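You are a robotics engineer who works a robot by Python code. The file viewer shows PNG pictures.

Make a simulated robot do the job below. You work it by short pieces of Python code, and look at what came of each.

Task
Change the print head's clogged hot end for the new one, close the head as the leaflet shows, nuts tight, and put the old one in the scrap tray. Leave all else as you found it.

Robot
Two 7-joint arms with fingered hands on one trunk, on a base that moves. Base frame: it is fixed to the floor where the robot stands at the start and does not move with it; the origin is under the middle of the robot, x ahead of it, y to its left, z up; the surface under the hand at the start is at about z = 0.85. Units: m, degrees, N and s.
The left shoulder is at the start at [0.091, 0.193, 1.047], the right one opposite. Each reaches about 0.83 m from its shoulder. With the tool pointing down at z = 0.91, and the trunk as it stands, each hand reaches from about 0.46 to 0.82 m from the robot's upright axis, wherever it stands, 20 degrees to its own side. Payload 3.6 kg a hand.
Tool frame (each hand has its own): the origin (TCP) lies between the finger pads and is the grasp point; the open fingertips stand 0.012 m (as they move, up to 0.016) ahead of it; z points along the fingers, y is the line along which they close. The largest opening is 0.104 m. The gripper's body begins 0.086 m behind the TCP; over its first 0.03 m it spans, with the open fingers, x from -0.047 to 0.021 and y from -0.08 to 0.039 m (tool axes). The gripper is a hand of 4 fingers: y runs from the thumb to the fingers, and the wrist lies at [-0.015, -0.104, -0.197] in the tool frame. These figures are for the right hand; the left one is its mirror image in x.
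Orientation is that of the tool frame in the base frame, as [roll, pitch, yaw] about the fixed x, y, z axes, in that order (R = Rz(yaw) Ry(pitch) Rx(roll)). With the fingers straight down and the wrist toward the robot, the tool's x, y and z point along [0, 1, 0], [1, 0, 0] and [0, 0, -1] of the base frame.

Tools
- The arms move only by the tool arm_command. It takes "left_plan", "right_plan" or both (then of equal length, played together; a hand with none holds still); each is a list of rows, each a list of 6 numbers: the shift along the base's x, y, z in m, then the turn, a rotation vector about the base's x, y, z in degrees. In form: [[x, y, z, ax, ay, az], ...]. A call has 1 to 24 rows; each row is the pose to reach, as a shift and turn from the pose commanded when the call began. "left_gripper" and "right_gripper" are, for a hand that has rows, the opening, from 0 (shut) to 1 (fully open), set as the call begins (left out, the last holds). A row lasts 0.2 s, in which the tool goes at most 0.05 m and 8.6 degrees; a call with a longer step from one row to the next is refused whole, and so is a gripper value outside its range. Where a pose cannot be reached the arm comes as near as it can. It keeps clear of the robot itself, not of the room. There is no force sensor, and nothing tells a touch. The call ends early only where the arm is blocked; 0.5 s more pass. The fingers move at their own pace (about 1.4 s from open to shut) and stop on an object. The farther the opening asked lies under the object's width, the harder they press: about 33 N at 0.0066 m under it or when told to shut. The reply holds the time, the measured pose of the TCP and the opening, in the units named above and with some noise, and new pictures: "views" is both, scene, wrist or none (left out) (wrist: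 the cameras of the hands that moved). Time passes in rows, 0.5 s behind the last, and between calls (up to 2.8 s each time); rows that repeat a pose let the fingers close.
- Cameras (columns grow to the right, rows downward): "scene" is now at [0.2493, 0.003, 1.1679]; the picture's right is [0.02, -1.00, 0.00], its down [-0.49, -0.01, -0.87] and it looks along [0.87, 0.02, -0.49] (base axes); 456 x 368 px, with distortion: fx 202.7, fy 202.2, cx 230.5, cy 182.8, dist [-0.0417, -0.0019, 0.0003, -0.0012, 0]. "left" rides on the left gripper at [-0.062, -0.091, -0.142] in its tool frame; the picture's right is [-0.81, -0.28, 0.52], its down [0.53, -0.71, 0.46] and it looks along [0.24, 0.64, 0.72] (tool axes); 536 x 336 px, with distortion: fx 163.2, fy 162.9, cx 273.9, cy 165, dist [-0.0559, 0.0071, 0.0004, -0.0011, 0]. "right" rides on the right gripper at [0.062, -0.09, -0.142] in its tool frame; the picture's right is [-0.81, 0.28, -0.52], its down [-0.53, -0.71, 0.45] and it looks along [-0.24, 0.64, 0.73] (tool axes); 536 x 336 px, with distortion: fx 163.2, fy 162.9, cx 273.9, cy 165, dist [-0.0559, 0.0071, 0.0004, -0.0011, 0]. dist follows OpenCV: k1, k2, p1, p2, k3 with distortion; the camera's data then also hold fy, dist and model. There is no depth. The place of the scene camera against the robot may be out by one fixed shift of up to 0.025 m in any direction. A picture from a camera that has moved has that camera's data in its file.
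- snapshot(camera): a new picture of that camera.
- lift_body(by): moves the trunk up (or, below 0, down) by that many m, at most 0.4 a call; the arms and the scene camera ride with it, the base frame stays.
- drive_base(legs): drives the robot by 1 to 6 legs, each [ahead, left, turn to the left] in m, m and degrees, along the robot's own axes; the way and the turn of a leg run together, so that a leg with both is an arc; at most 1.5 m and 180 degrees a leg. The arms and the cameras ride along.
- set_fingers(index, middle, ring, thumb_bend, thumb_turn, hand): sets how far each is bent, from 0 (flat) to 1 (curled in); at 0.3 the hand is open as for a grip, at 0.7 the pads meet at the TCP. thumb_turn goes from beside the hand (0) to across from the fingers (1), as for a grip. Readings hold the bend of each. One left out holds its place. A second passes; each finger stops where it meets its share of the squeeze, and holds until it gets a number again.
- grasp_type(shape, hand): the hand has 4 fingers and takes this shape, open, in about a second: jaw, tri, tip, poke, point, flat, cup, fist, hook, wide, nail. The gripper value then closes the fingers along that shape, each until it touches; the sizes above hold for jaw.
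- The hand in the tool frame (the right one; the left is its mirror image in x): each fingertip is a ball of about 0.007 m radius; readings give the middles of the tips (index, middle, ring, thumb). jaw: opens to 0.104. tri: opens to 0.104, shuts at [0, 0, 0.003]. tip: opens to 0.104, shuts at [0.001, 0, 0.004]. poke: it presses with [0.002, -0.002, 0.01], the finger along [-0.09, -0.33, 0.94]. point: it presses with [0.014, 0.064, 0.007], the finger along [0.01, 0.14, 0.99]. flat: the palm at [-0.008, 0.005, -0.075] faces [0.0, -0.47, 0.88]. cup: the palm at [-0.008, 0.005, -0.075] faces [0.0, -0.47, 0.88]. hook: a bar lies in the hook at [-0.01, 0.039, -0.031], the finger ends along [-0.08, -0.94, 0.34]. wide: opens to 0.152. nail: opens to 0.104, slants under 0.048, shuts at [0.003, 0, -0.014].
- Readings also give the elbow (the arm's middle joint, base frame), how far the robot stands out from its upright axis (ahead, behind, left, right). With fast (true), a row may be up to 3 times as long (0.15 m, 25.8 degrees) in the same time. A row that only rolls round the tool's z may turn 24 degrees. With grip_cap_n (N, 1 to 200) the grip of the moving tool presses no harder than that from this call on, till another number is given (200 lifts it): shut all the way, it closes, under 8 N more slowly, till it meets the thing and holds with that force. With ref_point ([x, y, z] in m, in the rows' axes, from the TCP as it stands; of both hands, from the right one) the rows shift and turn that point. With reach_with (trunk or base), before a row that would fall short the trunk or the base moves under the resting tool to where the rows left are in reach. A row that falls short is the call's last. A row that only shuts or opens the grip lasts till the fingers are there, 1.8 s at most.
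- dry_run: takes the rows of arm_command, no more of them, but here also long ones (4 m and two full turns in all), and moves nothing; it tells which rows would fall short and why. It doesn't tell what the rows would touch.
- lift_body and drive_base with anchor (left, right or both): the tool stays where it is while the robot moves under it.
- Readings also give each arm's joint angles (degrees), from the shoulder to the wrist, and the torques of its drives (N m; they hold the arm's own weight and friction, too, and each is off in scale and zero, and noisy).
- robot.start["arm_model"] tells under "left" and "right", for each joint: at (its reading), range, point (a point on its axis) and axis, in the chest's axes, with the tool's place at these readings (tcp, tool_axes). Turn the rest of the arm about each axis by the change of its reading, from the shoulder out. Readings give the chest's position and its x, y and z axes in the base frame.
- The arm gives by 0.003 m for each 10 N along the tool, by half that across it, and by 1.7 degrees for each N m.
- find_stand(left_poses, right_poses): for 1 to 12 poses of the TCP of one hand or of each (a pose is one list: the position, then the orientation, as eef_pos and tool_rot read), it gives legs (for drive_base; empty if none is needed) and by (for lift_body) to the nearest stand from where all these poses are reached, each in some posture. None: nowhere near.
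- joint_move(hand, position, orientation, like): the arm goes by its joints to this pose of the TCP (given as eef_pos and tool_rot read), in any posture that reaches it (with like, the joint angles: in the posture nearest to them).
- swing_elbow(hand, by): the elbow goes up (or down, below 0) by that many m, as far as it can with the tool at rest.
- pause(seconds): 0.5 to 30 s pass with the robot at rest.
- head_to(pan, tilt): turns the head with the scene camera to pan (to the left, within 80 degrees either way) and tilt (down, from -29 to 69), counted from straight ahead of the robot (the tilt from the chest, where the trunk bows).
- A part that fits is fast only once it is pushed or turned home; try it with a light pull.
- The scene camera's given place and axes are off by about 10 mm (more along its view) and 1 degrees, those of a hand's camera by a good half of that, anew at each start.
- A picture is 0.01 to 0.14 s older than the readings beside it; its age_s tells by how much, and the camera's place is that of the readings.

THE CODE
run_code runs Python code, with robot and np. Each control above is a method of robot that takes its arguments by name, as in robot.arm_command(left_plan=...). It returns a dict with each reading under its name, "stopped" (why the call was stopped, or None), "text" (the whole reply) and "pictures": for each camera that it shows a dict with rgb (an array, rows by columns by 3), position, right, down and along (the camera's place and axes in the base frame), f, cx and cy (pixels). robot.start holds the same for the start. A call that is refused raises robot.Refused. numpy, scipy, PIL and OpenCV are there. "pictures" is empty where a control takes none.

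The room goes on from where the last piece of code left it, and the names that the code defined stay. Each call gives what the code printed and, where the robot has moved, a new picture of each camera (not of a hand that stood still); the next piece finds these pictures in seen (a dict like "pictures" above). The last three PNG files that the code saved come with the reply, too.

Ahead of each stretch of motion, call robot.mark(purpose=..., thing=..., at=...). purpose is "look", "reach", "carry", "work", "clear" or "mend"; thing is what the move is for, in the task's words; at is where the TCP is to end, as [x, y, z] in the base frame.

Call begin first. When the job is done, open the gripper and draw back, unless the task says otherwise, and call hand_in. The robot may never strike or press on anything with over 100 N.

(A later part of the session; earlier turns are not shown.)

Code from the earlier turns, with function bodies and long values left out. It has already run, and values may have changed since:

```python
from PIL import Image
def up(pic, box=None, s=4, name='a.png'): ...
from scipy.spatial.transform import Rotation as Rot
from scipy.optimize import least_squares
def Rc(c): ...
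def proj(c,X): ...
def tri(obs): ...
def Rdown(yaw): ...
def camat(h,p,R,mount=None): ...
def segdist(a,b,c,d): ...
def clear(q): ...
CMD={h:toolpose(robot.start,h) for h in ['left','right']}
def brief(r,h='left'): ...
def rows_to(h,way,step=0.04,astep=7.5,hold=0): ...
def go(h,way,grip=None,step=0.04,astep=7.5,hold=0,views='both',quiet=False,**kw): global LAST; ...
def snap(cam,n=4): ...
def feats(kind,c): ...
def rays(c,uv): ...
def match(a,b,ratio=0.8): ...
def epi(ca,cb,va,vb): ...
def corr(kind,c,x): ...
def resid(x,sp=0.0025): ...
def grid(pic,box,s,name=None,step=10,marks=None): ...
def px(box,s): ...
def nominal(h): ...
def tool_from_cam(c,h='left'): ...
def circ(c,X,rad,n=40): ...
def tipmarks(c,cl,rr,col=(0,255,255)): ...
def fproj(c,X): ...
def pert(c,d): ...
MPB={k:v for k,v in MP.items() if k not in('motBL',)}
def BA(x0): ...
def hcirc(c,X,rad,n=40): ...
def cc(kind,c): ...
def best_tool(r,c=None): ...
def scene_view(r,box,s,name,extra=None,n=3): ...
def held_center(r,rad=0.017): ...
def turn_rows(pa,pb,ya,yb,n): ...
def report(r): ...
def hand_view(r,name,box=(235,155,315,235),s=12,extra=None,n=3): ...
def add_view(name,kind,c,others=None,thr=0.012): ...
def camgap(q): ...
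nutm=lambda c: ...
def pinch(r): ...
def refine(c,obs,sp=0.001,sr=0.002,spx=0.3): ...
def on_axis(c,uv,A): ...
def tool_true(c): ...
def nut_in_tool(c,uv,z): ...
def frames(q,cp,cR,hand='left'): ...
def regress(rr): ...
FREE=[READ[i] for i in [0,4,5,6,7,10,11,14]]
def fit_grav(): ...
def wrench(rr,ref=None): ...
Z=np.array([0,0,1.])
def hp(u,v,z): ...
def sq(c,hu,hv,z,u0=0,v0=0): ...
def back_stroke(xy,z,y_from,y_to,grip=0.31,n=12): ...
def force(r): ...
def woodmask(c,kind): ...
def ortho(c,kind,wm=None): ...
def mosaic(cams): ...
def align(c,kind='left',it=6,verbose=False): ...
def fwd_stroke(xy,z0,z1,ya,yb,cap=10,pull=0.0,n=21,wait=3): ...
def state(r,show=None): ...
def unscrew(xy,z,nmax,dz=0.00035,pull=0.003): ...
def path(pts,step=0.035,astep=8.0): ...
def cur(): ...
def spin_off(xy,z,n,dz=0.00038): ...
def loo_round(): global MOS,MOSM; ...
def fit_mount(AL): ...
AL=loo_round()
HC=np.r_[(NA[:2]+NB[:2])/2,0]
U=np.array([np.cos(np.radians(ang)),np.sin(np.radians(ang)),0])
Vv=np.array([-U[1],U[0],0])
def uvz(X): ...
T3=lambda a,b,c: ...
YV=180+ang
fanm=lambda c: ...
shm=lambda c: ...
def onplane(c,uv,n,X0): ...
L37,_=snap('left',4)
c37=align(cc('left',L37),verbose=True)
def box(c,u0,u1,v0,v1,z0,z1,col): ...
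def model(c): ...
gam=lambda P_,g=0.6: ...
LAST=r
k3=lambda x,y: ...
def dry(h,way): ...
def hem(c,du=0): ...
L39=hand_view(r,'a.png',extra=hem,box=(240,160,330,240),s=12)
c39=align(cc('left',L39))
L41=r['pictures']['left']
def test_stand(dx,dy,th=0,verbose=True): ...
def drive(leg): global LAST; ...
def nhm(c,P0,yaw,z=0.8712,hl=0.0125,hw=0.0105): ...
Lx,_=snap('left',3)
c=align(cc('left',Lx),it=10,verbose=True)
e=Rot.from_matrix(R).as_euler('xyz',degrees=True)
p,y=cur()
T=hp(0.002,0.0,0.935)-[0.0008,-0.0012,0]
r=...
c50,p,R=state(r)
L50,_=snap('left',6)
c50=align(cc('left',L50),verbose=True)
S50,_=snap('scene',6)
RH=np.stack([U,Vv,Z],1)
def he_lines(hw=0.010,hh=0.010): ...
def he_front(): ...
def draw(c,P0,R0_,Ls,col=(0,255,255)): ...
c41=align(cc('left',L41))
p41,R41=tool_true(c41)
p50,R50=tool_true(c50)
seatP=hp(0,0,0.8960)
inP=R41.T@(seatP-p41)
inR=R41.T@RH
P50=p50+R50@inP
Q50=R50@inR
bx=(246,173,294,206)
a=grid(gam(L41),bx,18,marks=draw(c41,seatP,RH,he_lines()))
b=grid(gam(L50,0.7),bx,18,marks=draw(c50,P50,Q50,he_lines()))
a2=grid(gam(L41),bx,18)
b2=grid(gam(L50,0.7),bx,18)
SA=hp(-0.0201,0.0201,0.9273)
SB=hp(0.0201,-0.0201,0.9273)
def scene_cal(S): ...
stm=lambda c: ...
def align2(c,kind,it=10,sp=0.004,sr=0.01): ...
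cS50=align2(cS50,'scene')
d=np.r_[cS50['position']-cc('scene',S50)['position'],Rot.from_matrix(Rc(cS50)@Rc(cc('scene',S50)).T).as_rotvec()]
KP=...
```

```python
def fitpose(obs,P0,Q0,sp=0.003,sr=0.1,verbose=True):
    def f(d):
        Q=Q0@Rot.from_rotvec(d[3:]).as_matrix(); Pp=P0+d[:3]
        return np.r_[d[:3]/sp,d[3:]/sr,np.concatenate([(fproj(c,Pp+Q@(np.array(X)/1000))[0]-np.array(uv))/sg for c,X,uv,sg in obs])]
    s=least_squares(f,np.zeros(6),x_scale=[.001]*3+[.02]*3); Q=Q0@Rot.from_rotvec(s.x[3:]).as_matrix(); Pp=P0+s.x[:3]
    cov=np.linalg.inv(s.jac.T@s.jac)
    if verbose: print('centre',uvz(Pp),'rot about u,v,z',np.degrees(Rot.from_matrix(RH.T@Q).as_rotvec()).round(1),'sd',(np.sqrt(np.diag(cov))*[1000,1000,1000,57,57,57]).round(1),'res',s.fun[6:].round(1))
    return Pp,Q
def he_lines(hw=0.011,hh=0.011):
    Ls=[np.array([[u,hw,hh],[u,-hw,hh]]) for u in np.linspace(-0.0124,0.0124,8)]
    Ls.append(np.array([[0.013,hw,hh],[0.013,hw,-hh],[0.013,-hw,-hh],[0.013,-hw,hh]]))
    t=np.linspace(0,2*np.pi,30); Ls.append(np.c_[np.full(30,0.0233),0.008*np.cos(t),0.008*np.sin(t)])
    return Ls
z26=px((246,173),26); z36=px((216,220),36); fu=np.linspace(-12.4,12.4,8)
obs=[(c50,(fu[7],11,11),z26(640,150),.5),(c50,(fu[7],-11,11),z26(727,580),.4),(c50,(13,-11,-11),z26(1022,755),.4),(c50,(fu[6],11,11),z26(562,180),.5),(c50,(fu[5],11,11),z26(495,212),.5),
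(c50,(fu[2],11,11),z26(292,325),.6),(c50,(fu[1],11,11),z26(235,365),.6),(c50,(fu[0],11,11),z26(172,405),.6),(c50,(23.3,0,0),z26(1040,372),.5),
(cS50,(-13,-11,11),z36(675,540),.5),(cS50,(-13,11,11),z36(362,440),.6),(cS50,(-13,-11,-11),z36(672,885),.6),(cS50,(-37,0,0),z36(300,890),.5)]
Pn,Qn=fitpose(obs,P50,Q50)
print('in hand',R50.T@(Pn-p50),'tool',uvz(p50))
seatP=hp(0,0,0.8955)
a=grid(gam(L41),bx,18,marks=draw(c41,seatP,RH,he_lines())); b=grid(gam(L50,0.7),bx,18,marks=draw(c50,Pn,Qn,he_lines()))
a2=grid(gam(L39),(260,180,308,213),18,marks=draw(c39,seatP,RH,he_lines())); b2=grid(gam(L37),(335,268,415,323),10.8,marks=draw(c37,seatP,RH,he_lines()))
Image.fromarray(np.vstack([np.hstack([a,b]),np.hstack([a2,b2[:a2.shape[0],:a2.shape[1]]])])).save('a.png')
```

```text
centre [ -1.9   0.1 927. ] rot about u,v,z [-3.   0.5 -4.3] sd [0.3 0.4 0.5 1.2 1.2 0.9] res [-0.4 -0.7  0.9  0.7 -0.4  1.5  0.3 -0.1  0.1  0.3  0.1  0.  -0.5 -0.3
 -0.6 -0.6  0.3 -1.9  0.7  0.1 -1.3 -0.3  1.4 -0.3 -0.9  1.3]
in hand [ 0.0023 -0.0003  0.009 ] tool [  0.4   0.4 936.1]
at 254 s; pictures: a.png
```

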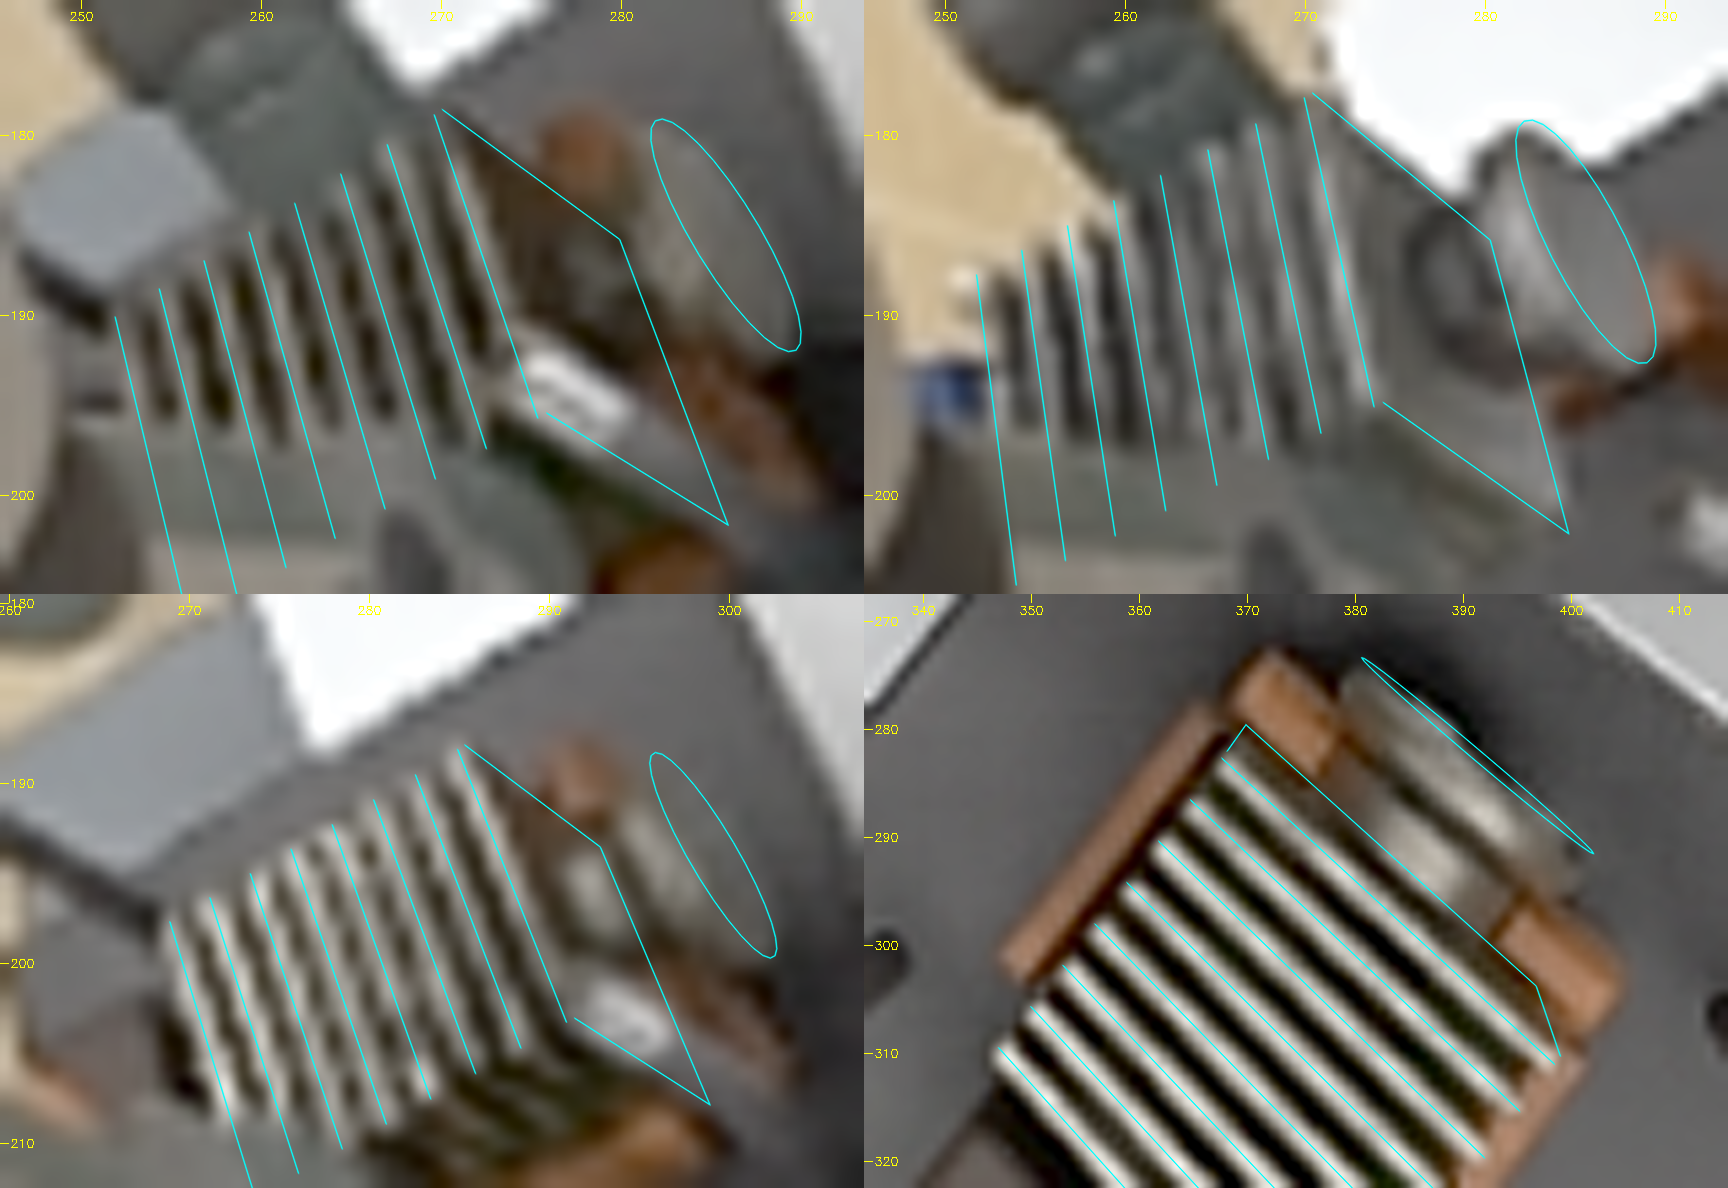

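```python
def servo(Pobj,Qobj,Pgoal,Qgoal,ptool):
    """commanded tool pose that takes the held thing from its measured pose to the goal"""
    D=Qgoal@Qobj.T; pnew=Pgoal+D@(ptool-Pobj)
    return CMD['left'][0]+(pnew-ptool), D@CMD['left'][1]
Qn2=RH@Rot.from_rotvec(np.radians([-2.4,0.3,-4.2])).as_matrix()
pc,Rcmd=servo(Pn,Qn2,hp(0.0003,0,0.9115),RH,p50); print(uvz(pc),uvz(CMD['left'][0]))
p0,R0c=CMD['left']; mid=np.r_[pc[:2],p0[2]-0.007]
r=go('left',[(mid,Rcmd),(pc,Rcmd,0.004)],quiet=True); r51=r
c51,p51,R51=state(r); print(uvz(p51),Rot.from_matrix(R51).as_euler('xyz',degrees=True))
L51,_=snap('left',6); c51=align(cc('left',L51)); p51,R51=tool_true(c51); S51,_=snap('scene',6); cS51=align2(cc('scene',S51),'scene')
inP=R50.T@(Pn-p50); inR=R50.T@Qn
P51=p51+R51@inP; Q51=R51@inR; print(uvz(P51),np.degrees(Rot.from_matrix(RH.T@Q51).as_rotvec()))
def he_front():
    return [np.array([[-0.013,0.011,0.011],[-0.013,-0.011,0.011],[-0.013,-0.011,-0.011],[0.013,-0.011,-0.011]]),np.array([[-0.013,-0.011,0.011],[0.013,-0.011,0.011],[0.013,0.011,0.011],[-0.013,0.011,0.011]]),np.array([[-0.029,0,0],[-0.037,0,0]])]
grid(gam(L51,0.8),(246,173,300,212),24,'a.png',step=5,marks=draw(c51,P51,Q51,he_lines()))
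grid(gam(L51,0.7),(246,173,300,212),24,'b.png',step=5)
grid(gam(S51,0.8),(216,228,246,258),36,'c.png',step=5,marks=draw(cS51,P51,Q51,he_front()))
```

```text
[  3.    0.6 919.5] [  0.8   0.9 935. ]
tool [0.5546 0.0359 0.9191] cmd [0.5553 0.0367 0.9195] mid(tool) [-0.0015 -0.0015  0.0044] mid [0.5558 0.0342 0.9147] span 0.0301
   F base [-0.5 -0.6  0.8] F tool [ 0.3 -0.7 -0.8] Mz 0.01
   true [0.5545 0.0355 0.9194] lag [-0.7924 -1.1762 -0.1161] tips [-0.0026, 0.0135, 0.005] [-0.0005, -0.0165, 0.0038] w 0.0139
[  2.6  -0.8 919.4] [177.6514   0.3137 164.1507]
align [ 0.05  0.01  0.16 -0.    0.34 -0.08] sd [0.14 0.19 0.24 0.32 0.54 0.28] ncc 0.44 65120
[  0.4  -0.9 910.3] [-0.4106  0.3457  0.1602]
at 256 s; pictures: scene, left, a.png, b.png, c.png
```

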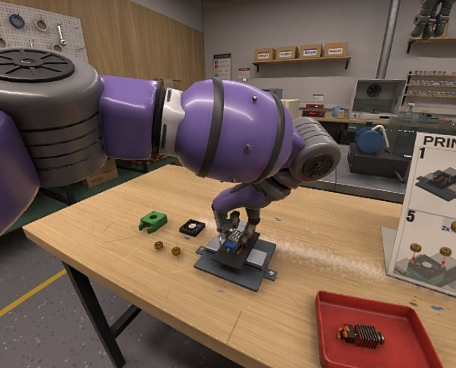

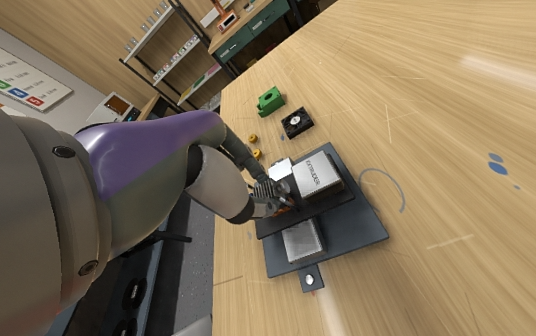

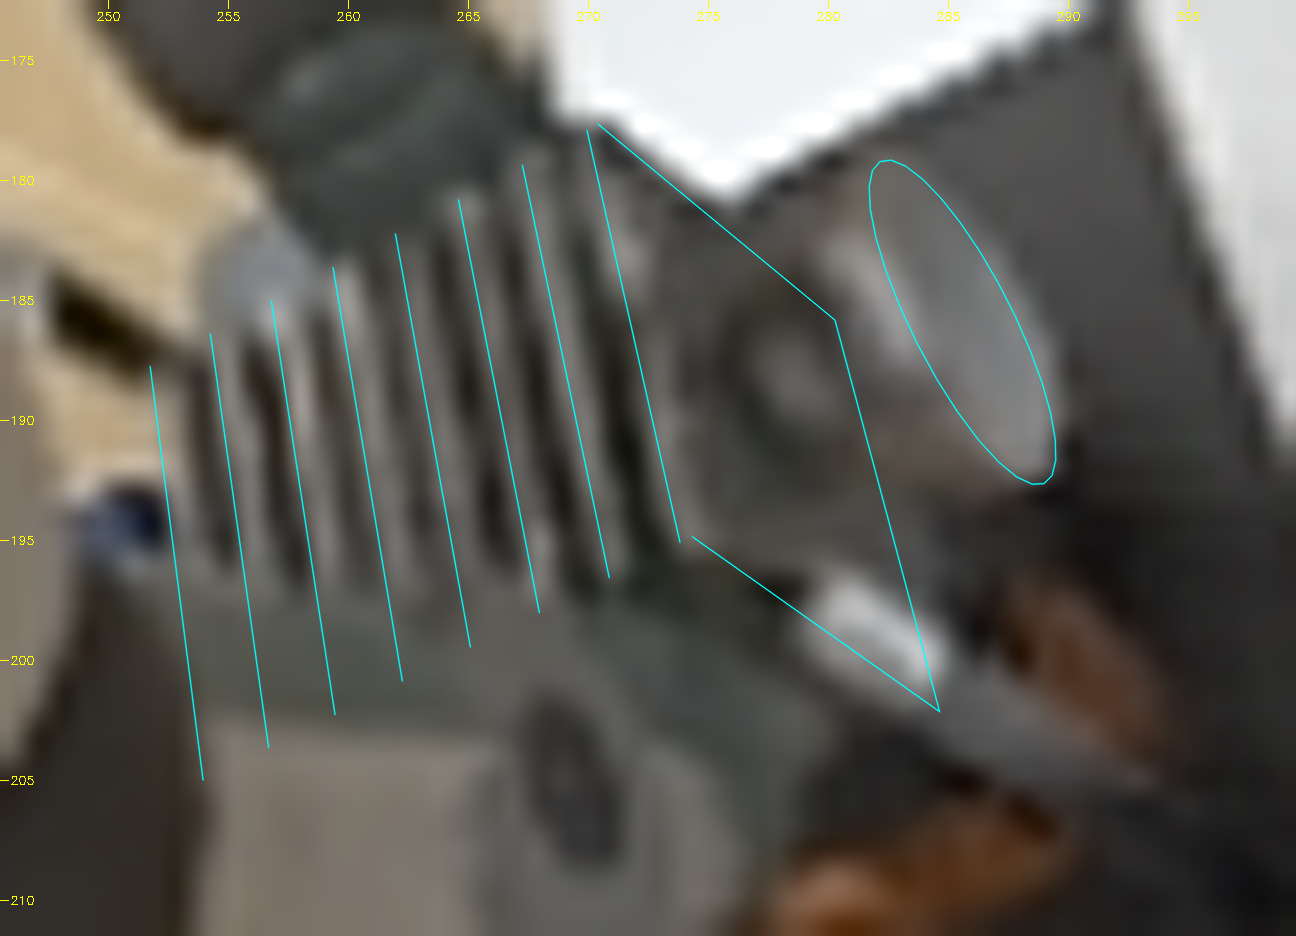

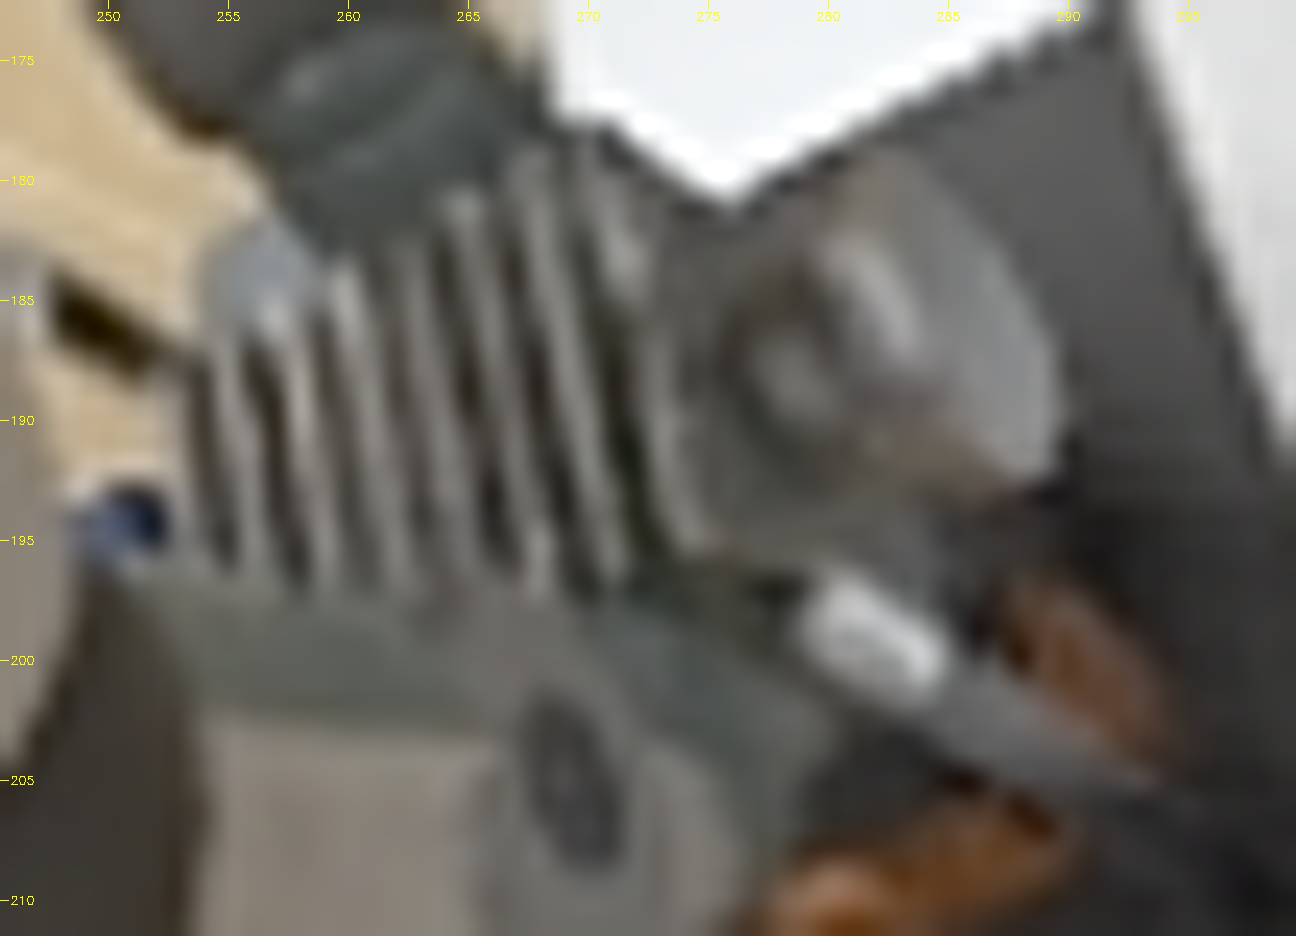

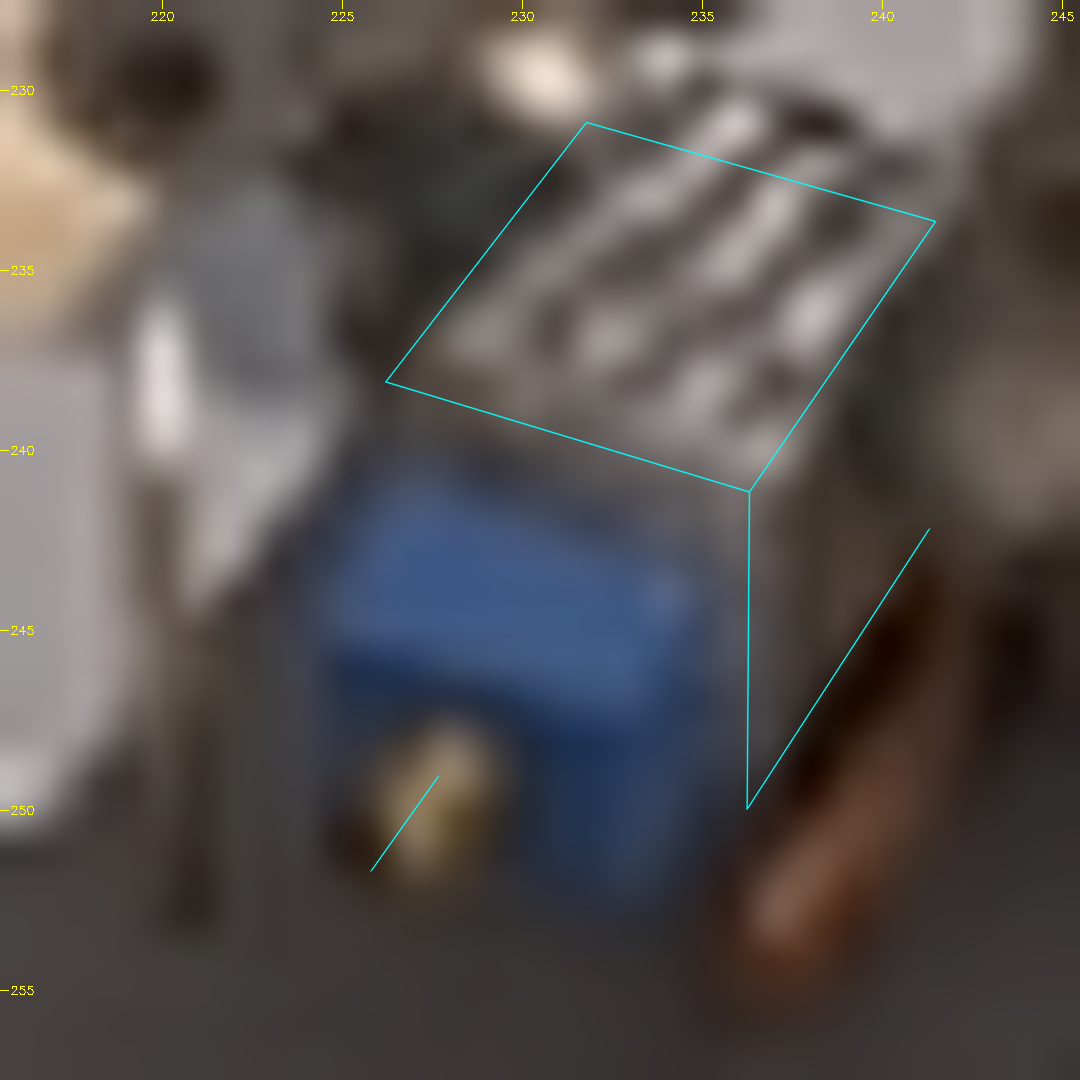

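```python
z24=px((246,173),24); z36=px((216,228),36)
obs=[(c51,(fu[7],11,11),z24(582,140),.5),(c51,(fu[7],-11,11),z24(690,545),.4),(c51,(fu[6],11,11),z24(525,160),.5),(c51,(fu[5],11,11),z24(462,195),.5),(c51,(fu[6],-11,11),z24(620,582),.5),
(c51,(fu[3],11,11),z24(338,268),.5),(c51,(fu[2],11,11),z24(278,302),.6),(c51,(fu[1],11,11),z24(218,342),.6),(c51,(23.3,0,0),z24(968,316),.4),
(cS51,(-13,-11,11),z36(765,490),.5),(cS51,(-13,11,11),z36(410,385),.6),(cS51,(-13,-11,-11),z36(765,800),.7),(cS51,(-37,0,0),z36(408,885),.4)]
Pn,Qn=fitpose(obs,P51,Q51)
print('in hand',R51.T@(Pn-p51),'tool',uvz(p51))
```

```text
centre [  1.2  -1.6 910.6] rot about u,v,z [-0.1 -1.1  0.9] sd [0.4 0.5 0.5 1.2 1.4 0.8] res [ 0.5 -0.8 -0.1 -0.2 -0.1  0.6 -0.1  0.7 -0.1 -0.1 -0.1  0.5 -0.1  0.5
 -0.1  0.1  0.3 -0.4  0.2  0.1 -0.3 -0.1  0.1  0.  -0.8 -0.5]
in hand [ 0.0016 -0.0011  0.0087] tool [  2.6  -0.8 919.4]
at 256 s; pictures: none, as the robot has not moved
```

```python
robot.mark(purpose="work", thing="new hot end", at=[float(HC[0]),float(HC[1]),0.905])
Qn2=RH@Rot.from_rotvec(np.radians([-0.1,-0.5,0.9])).as_matrix()
pc,Rcmd=servo(Pn,Qn2,hp(0.0003,0,0.9106),RH,p51); inP=R51.T@(Pn-p51); inR=R51.T@Qn
def down_steps(pc,Rcmd,dzs,ref,fmax=5.5,first=None,step=0.002):
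    for i,dz in enumerate(dzs):
        way=([(pc+[0,0,first],Rcmd)] if (i==0 and first is not None) else [])+[(pc+[0,0,dz],Rcmd,step)]
        r=go('left',way,quiet=True); c=align(cc('left',r['pictures']['left'])); p,R=tool_true(c); w=wrench(r,ref)
        print('dz',dz,'tool',uvz(p),'lag',((p-CMD['left'][0])*1000).round(1),'thing',uvz(p+R@inP),'F uvz',(RH.T@w[:3]).round(1),r['left_fingertips'][0],r['left_fingertips'][3])
        if w[2]>fmax or np.linalg.norm(w[:2])>7: print('contact'); break
    return r,c,p,R
r,c52,p52,R52=down_steps(pc,Rcmd,[-0.0065,-0.012,-0.0165],r51,first=-0.001)
L52,_=snap('left',5); c52=align(cc('left',L52)); S52,_=snap('scene',6); cS52=align2(cc('scene',S52),'scene')
grid(gam(L52,0.7),(246,173,300,212),24,'a.png',step=5,marks=draw(c52,seatP,RH,he_lines()))
grid(gam(S52,0.8),(216,232,246,262),36,'c.png',step=5,marks=draw(cS52,seatP,RH,he_front()))
```

```text
dz -0.0065 tool [  1.4   0.7 914.4] lag [-1.2 -1.1  1.4] thing [ -0.1  -0.1 905.6] F uvz [-1.7 -0.   5.1] [-0.0026, 0.0135, 0.005] [-0.002, -0.0172, 0.0032]
dz -0.012 tool [  0.9   1.  910.6] lag [-1.5 -0.6  3.2] thing [ -0.6   0.2 901.9] F uvz [-3.1  1.6  6. ] [-0.0021, 0.014, 0.0036] [-0.0006, -0.0167, 0.003]
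contact
align [ 0.04  0.01  0.14  0.    0.28 -0.06] sd [0.14 0.2  0.25 0.32 0.55 0.28] ncc 0.46 64689
at 258 s; pictures: scene, left, a.png, c.png
```

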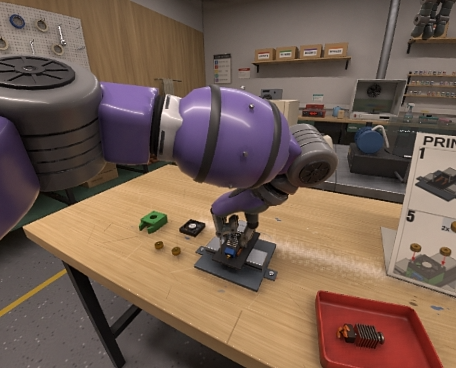

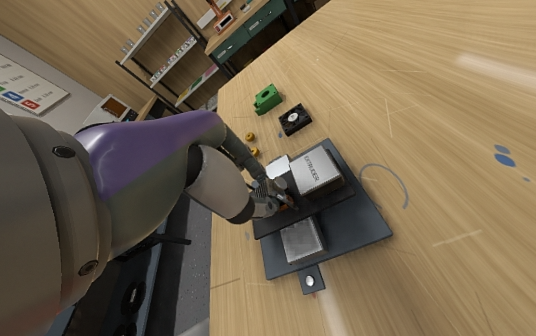

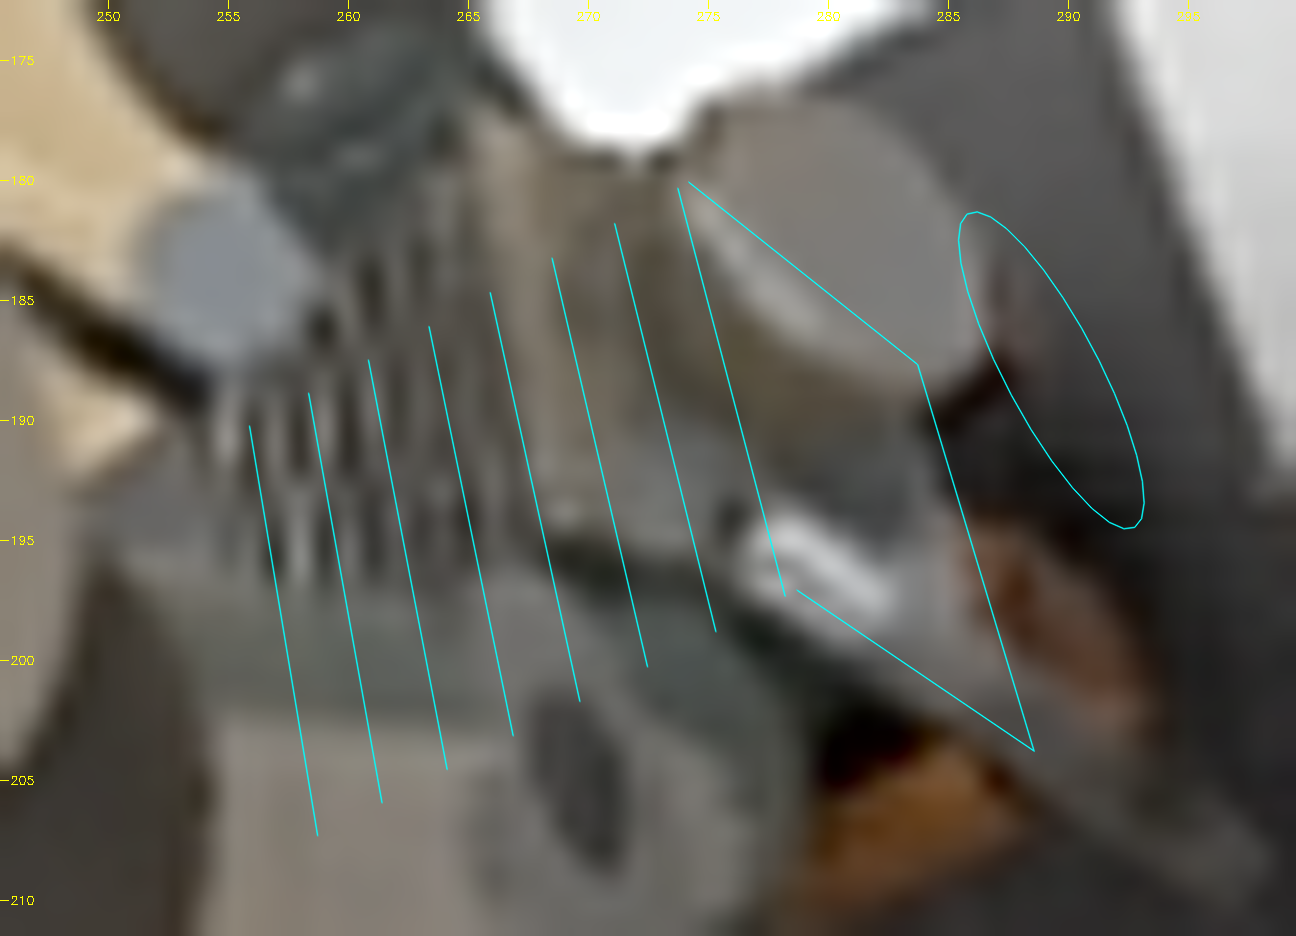

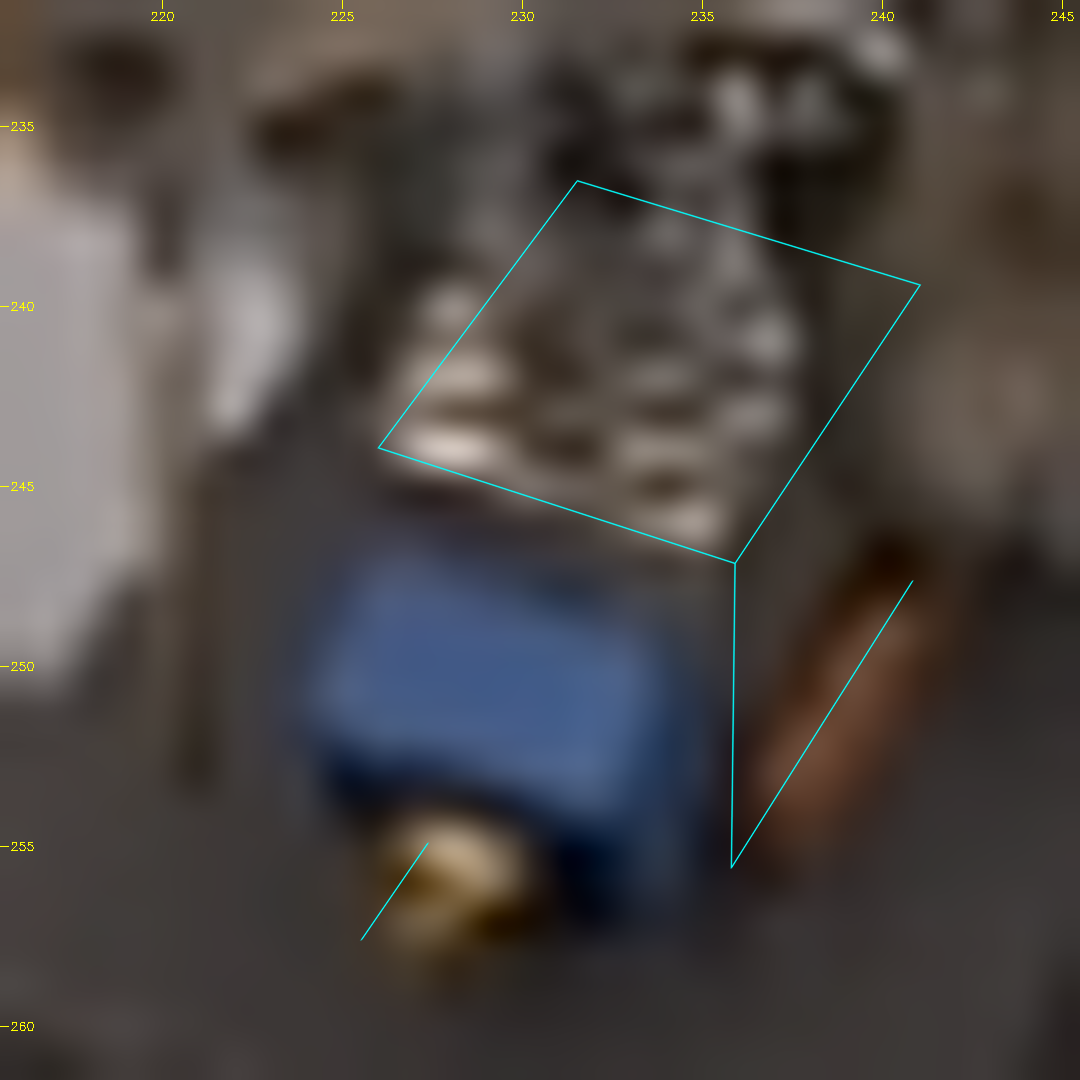

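```python
z36=px((216,232),36)
P0=p52+R52@inP; Q0=RH@Rot.from_rotvec(np.radians([0,-25,0])).as_matrix()
print(uvz(P0+Q0@[-0.037,0,0]))
obs=[(c52,(fu[7],11,11),z24(490,125),.6),(c52,(fu[7],-11,11),z24(565,515),.5),(c52,(23.3,0,0),z24(845,238),.4),(c52,(fu[0],11,11),z24(222,400),.8),(c52,(13,-11,-11),z24(950,650),1.5),
(cS52,(-13,-11,11),z36(735,545),.5),(cS52,(-13,11,11),z36(385,440),.6),(cS52,(-37,0,0),z36(440,990),.6)]
Pn,Qn=fitpose(obs,P0,Q0,sp=0.005,sr=0.3)
print('tool',uvz(p52),'pinch',uvz(p52+R52@np.array([-0.0014,-0.0013,0.0033])))
for n,X in [('fin8 bottom',(13,0,-11)),('fin1 bottom',(-13,0,-11)),('block front bottom',(-29,0,-8)),('nozzle',(-37,0,0)),('flange front bottom',(19.7,0,-8))]: print(n,uvz(Pn+Qn@np.array(X)/1000))
print('pinch in body',Qn.T@(p52+R52@np.array([-0.0014,-0.0013,0.0033])-Pn)*1000)
def seatm(c): return box(c,0.0142,0.0192,-0.0124,-0.0062,0.885,0.898,(255,0,255))+box(c,0.0142,0.0192,0.0062,0.0124,0.885,0.898,(255,0,255))+box(c,-0.012,0.012,-0.0143,-0.0118,0.89,0.89,(255,0,255))
grid(gam(L52,0.7),(246,173,300,212),24,'a.png',step=5,marks=draw(c52,Pn,Qn,he_lines())+seatm(c52))
grid(gam(S52,0.8),(216,232,246,262),36,'c.png',step=5,marks=draw(cS52,Pn,Qn,he_front())+seatm(cS52))
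grid(gam(L50,0.7),(270,178,310,222),24,'b.png',step=5,marks=seatm(c50))
```

```text
[-34.1   0.2 886.2]
centre [  1.6  -1.1 903.6] rot about u,v,z [ -5.  -23.1   0. ] sd [0.5 0.6 0.6 1.7 1.8 1.2] res [-0.6 -0.4 -1.8  0.9  2.3 -0.9 -0.7  1.9  0.8 -0.5 -0.5 -0.1 -0.6  0.4
 -0.5 -0.3]
tool [  0.9   1.  910.6] pinch [  2.4  -0.  907.3]
fin8 bottom [ 17.9  -1.8 898.6]
fin1 bottom [ -6.   -2.2 888.4]
block front bottom [-21.9  -2.2 884.9]
nozzle [-32.4  -1.7 889.1]
flange front bottom [ 22.9  -1.4 903.9]
pinch in body [2.2105 0.7213 3.1938]
at 258 s; pictures: a.png, c.png, b.png
```

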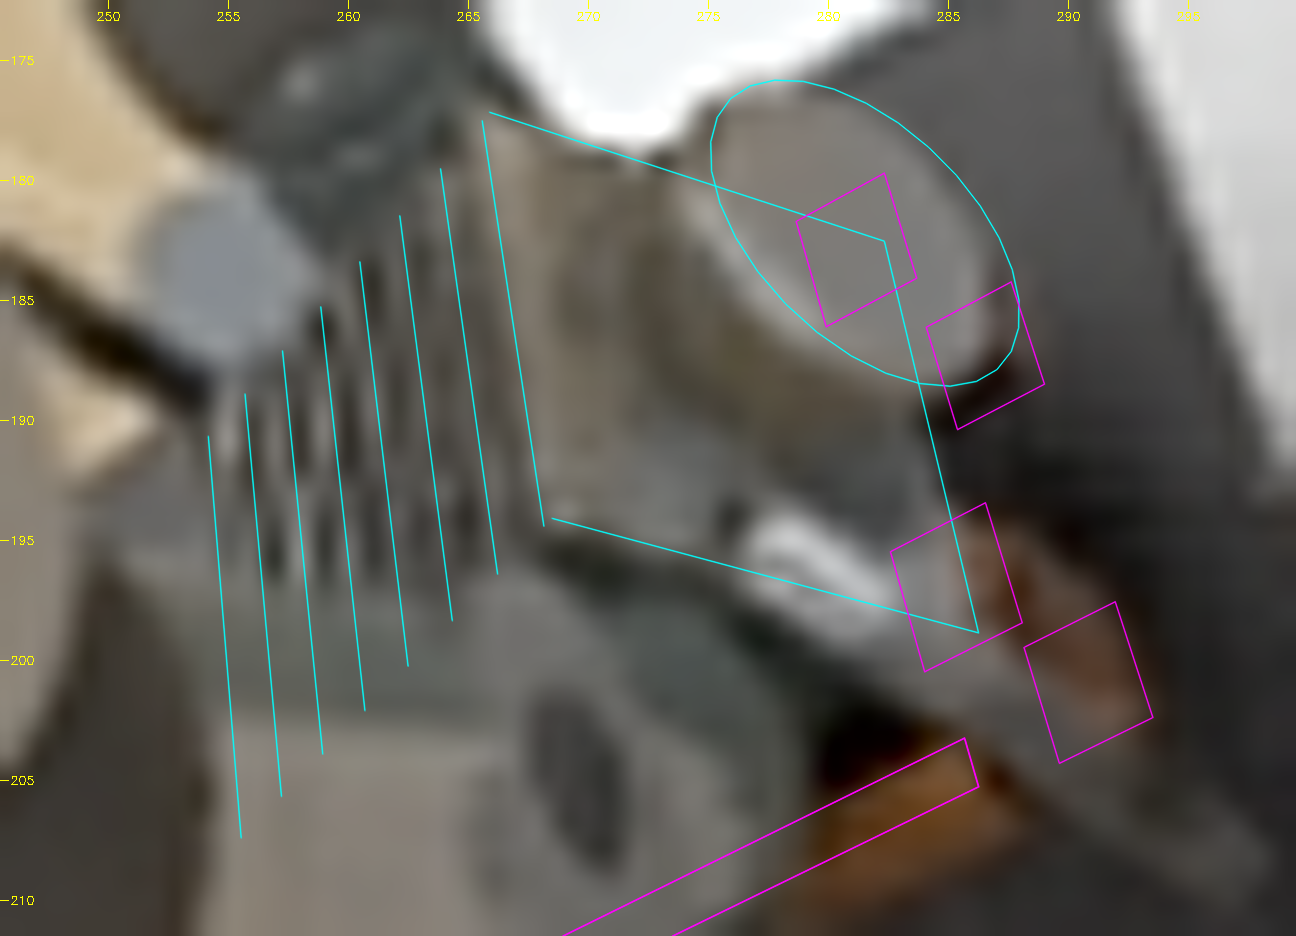

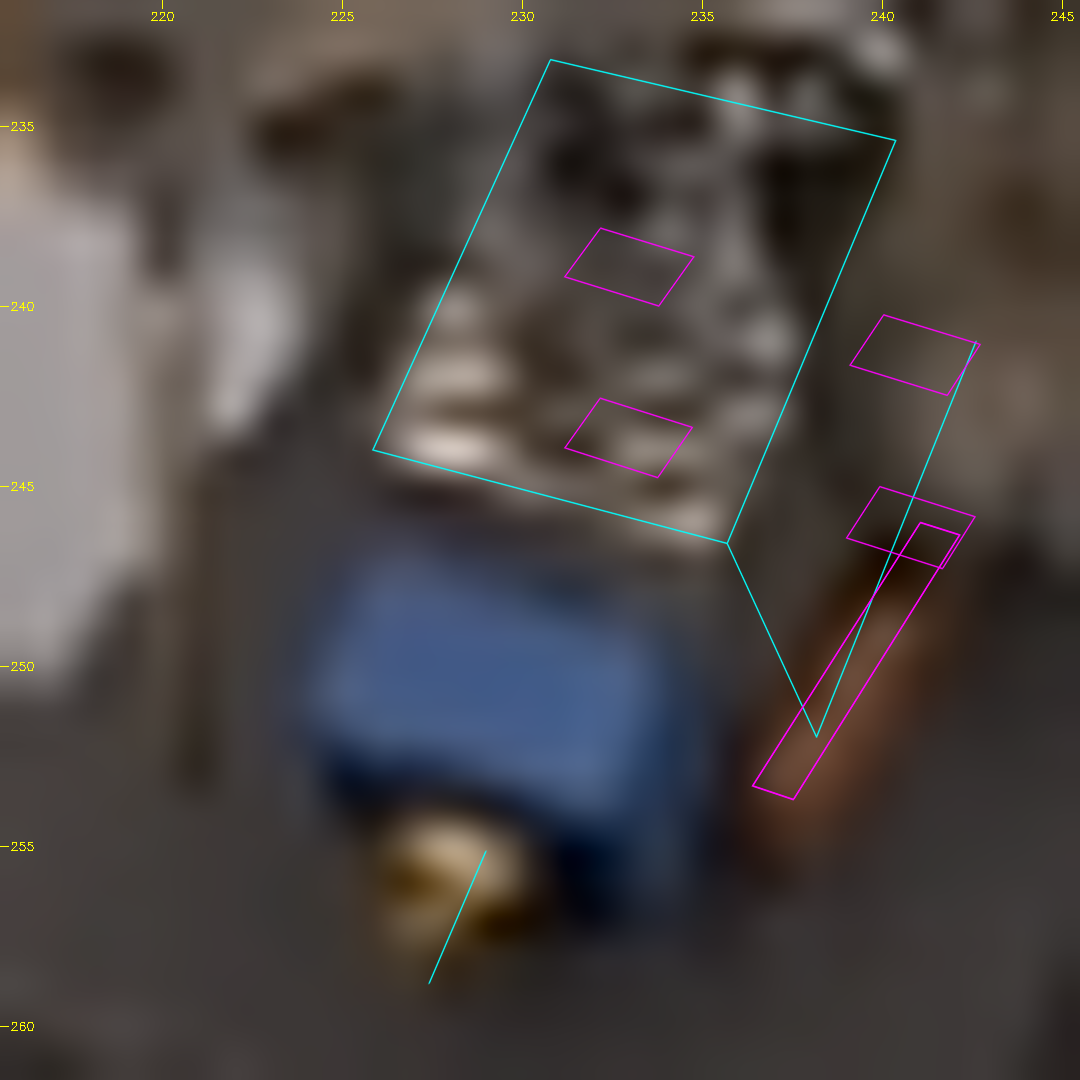

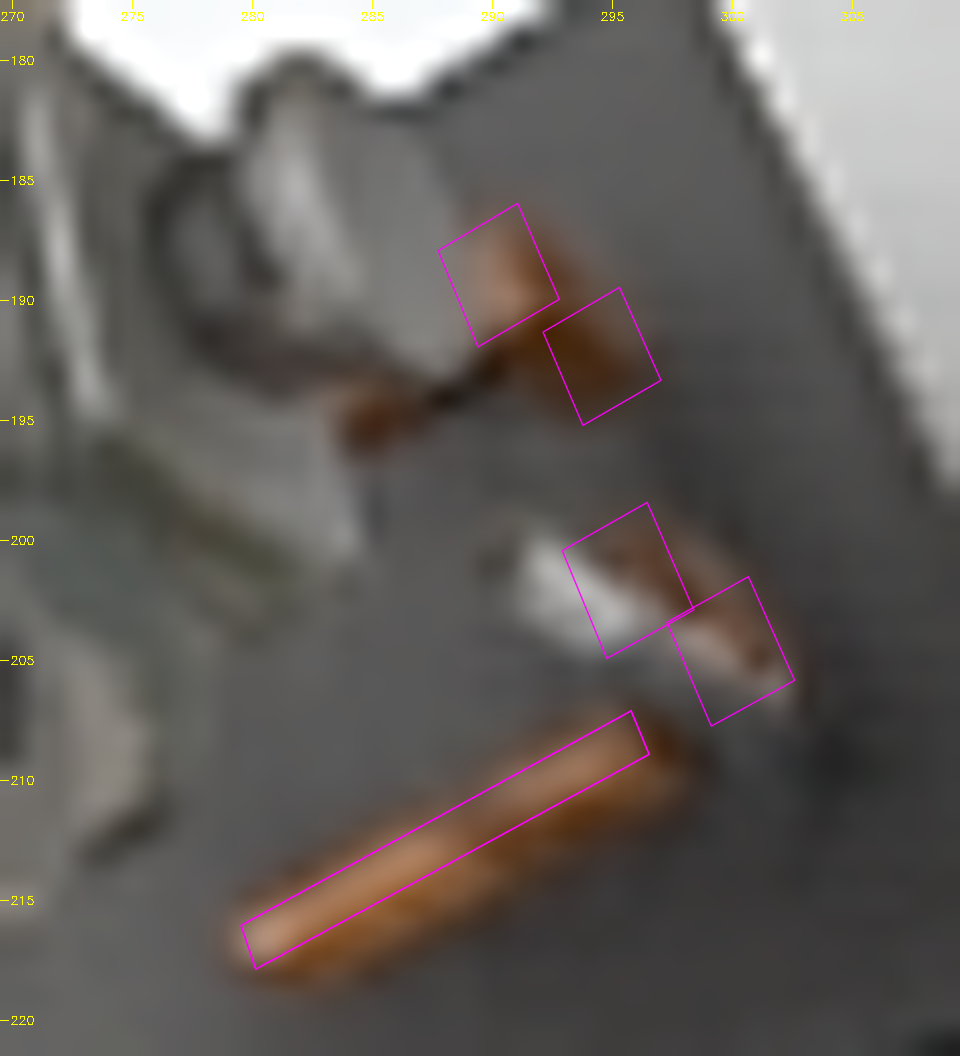

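```python
import inspect
print(CMD['left'])
print(Pn,Qn,inP)
print(LAST.keys())
L,_=snap('left',4); S,_=snap('scene',4)
grid(L,(215,135,335,235),9,'a.png')
up(S['rgb'],2,'b.png') if False else None
```

```text
(array([0.5551, 0.0384, 0.9075]), array([[-0.9572,  0.2892,  0.011 ],
       [ 0.2894,  0.9563,  0.0426],
       [ 0.0018,  0.044 , -0.999 ]]))
[0.5534 0.0356 0.9036] [[ 0.87    0.3586 -0.3383]
 [-0.3001  0.9297  0.2136]
 [ 0.3911 -0.0844  0.9165]] [ 0.0016 -0.0011  0.0087]
dict_keys(['stopped', 'text', 'clock', 'left_eef_pos', 'left_tool_rot', 'left_grip_width', 'left_shape', 'left_bend', 'left_fingertips', 'left_joint angles', 'left_joint torques', 'left_elbow', 'right_eef_pos', 'right_tool_rot', 'right_grip_width', 'right_shape', 'right_bend', 'right_fingertips', 'right_joint angles', 'right_joint torques', 'right_elbow', "left joints allow a turn about the tool's z of", 'trunk travel left (down, up)', 'robot x, y, heading', 'stands out', 'chest position', 'chest axes', 'head pan, tilt', 'pictures'])
at 258 s; pictures: a.png
```

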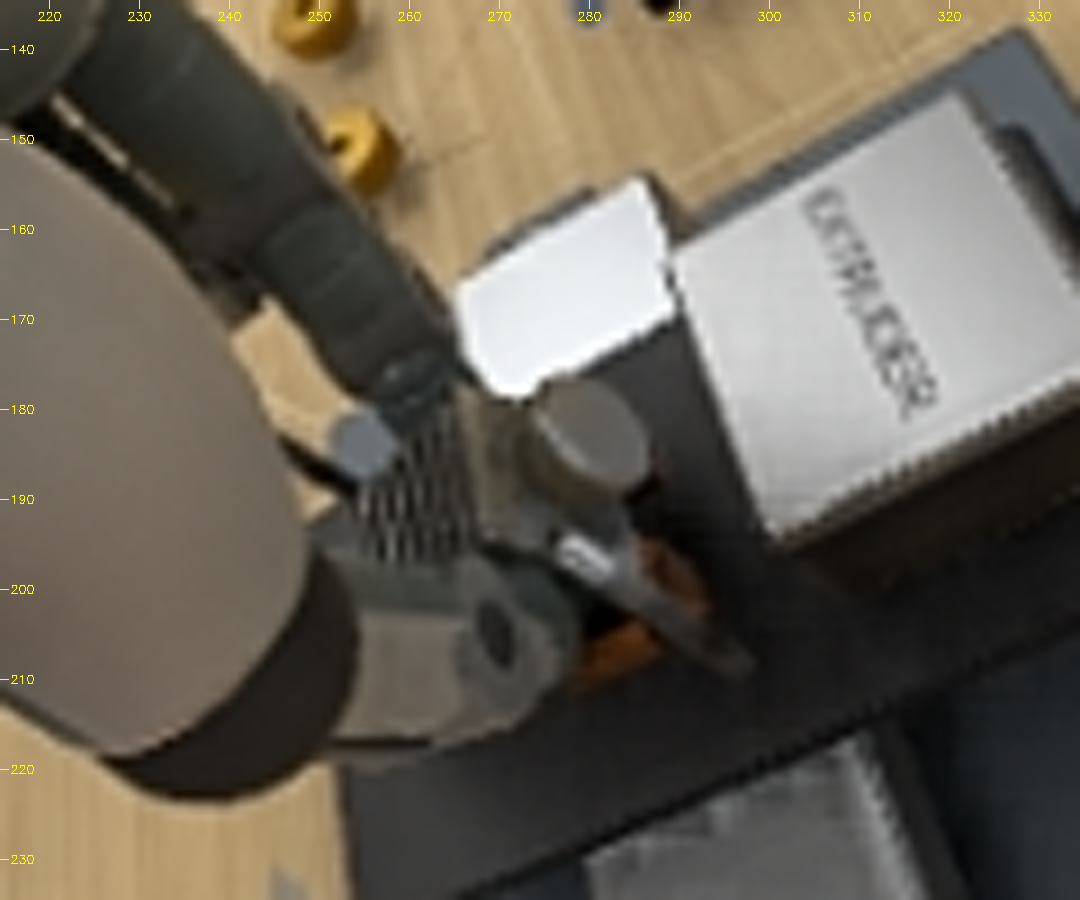

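```python
cS=cc('scene',S); 
q=proj(cS,hp(0,0,0.9)[None]); print(q)
x,y=np.ravel(q).astype(int)
grid(gam(S,0.7),(x-40,y-45,x+40,y+30),13,'b.png')
up(S,None,2.5,'c.png')
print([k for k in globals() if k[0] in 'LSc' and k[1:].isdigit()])
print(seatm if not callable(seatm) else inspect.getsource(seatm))
print(seatP)
```

```text
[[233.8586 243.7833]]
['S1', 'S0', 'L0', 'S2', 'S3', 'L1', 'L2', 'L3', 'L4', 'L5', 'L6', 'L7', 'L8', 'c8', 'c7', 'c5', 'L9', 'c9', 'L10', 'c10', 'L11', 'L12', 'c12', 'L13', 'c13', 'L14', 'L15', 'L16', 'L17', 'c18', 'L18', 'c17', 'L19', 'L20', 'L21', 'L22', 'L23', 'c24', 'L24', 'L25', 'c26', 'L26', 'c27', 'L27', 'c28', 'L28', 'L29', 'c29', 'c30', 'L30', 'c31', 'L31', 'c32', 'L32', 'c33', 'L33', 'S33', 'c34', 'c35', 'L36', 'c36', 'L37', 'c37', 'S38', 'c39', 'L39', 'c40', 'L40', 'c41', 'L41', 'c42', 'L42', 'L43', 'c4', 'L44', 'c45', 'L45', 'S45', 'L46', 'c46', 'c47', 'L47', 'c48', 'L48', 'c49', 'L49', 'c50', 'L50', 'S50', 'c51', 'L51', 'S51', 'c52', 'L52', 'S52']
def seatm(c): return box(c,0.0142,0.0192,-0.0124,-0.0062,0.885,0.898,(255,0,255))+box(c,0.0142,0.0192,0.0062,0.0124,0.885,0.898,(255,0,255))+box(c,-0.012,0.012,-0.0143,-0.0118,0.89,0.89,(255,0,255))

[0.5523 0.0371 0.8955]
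at 258 s; pictures: b.png, c.png
```

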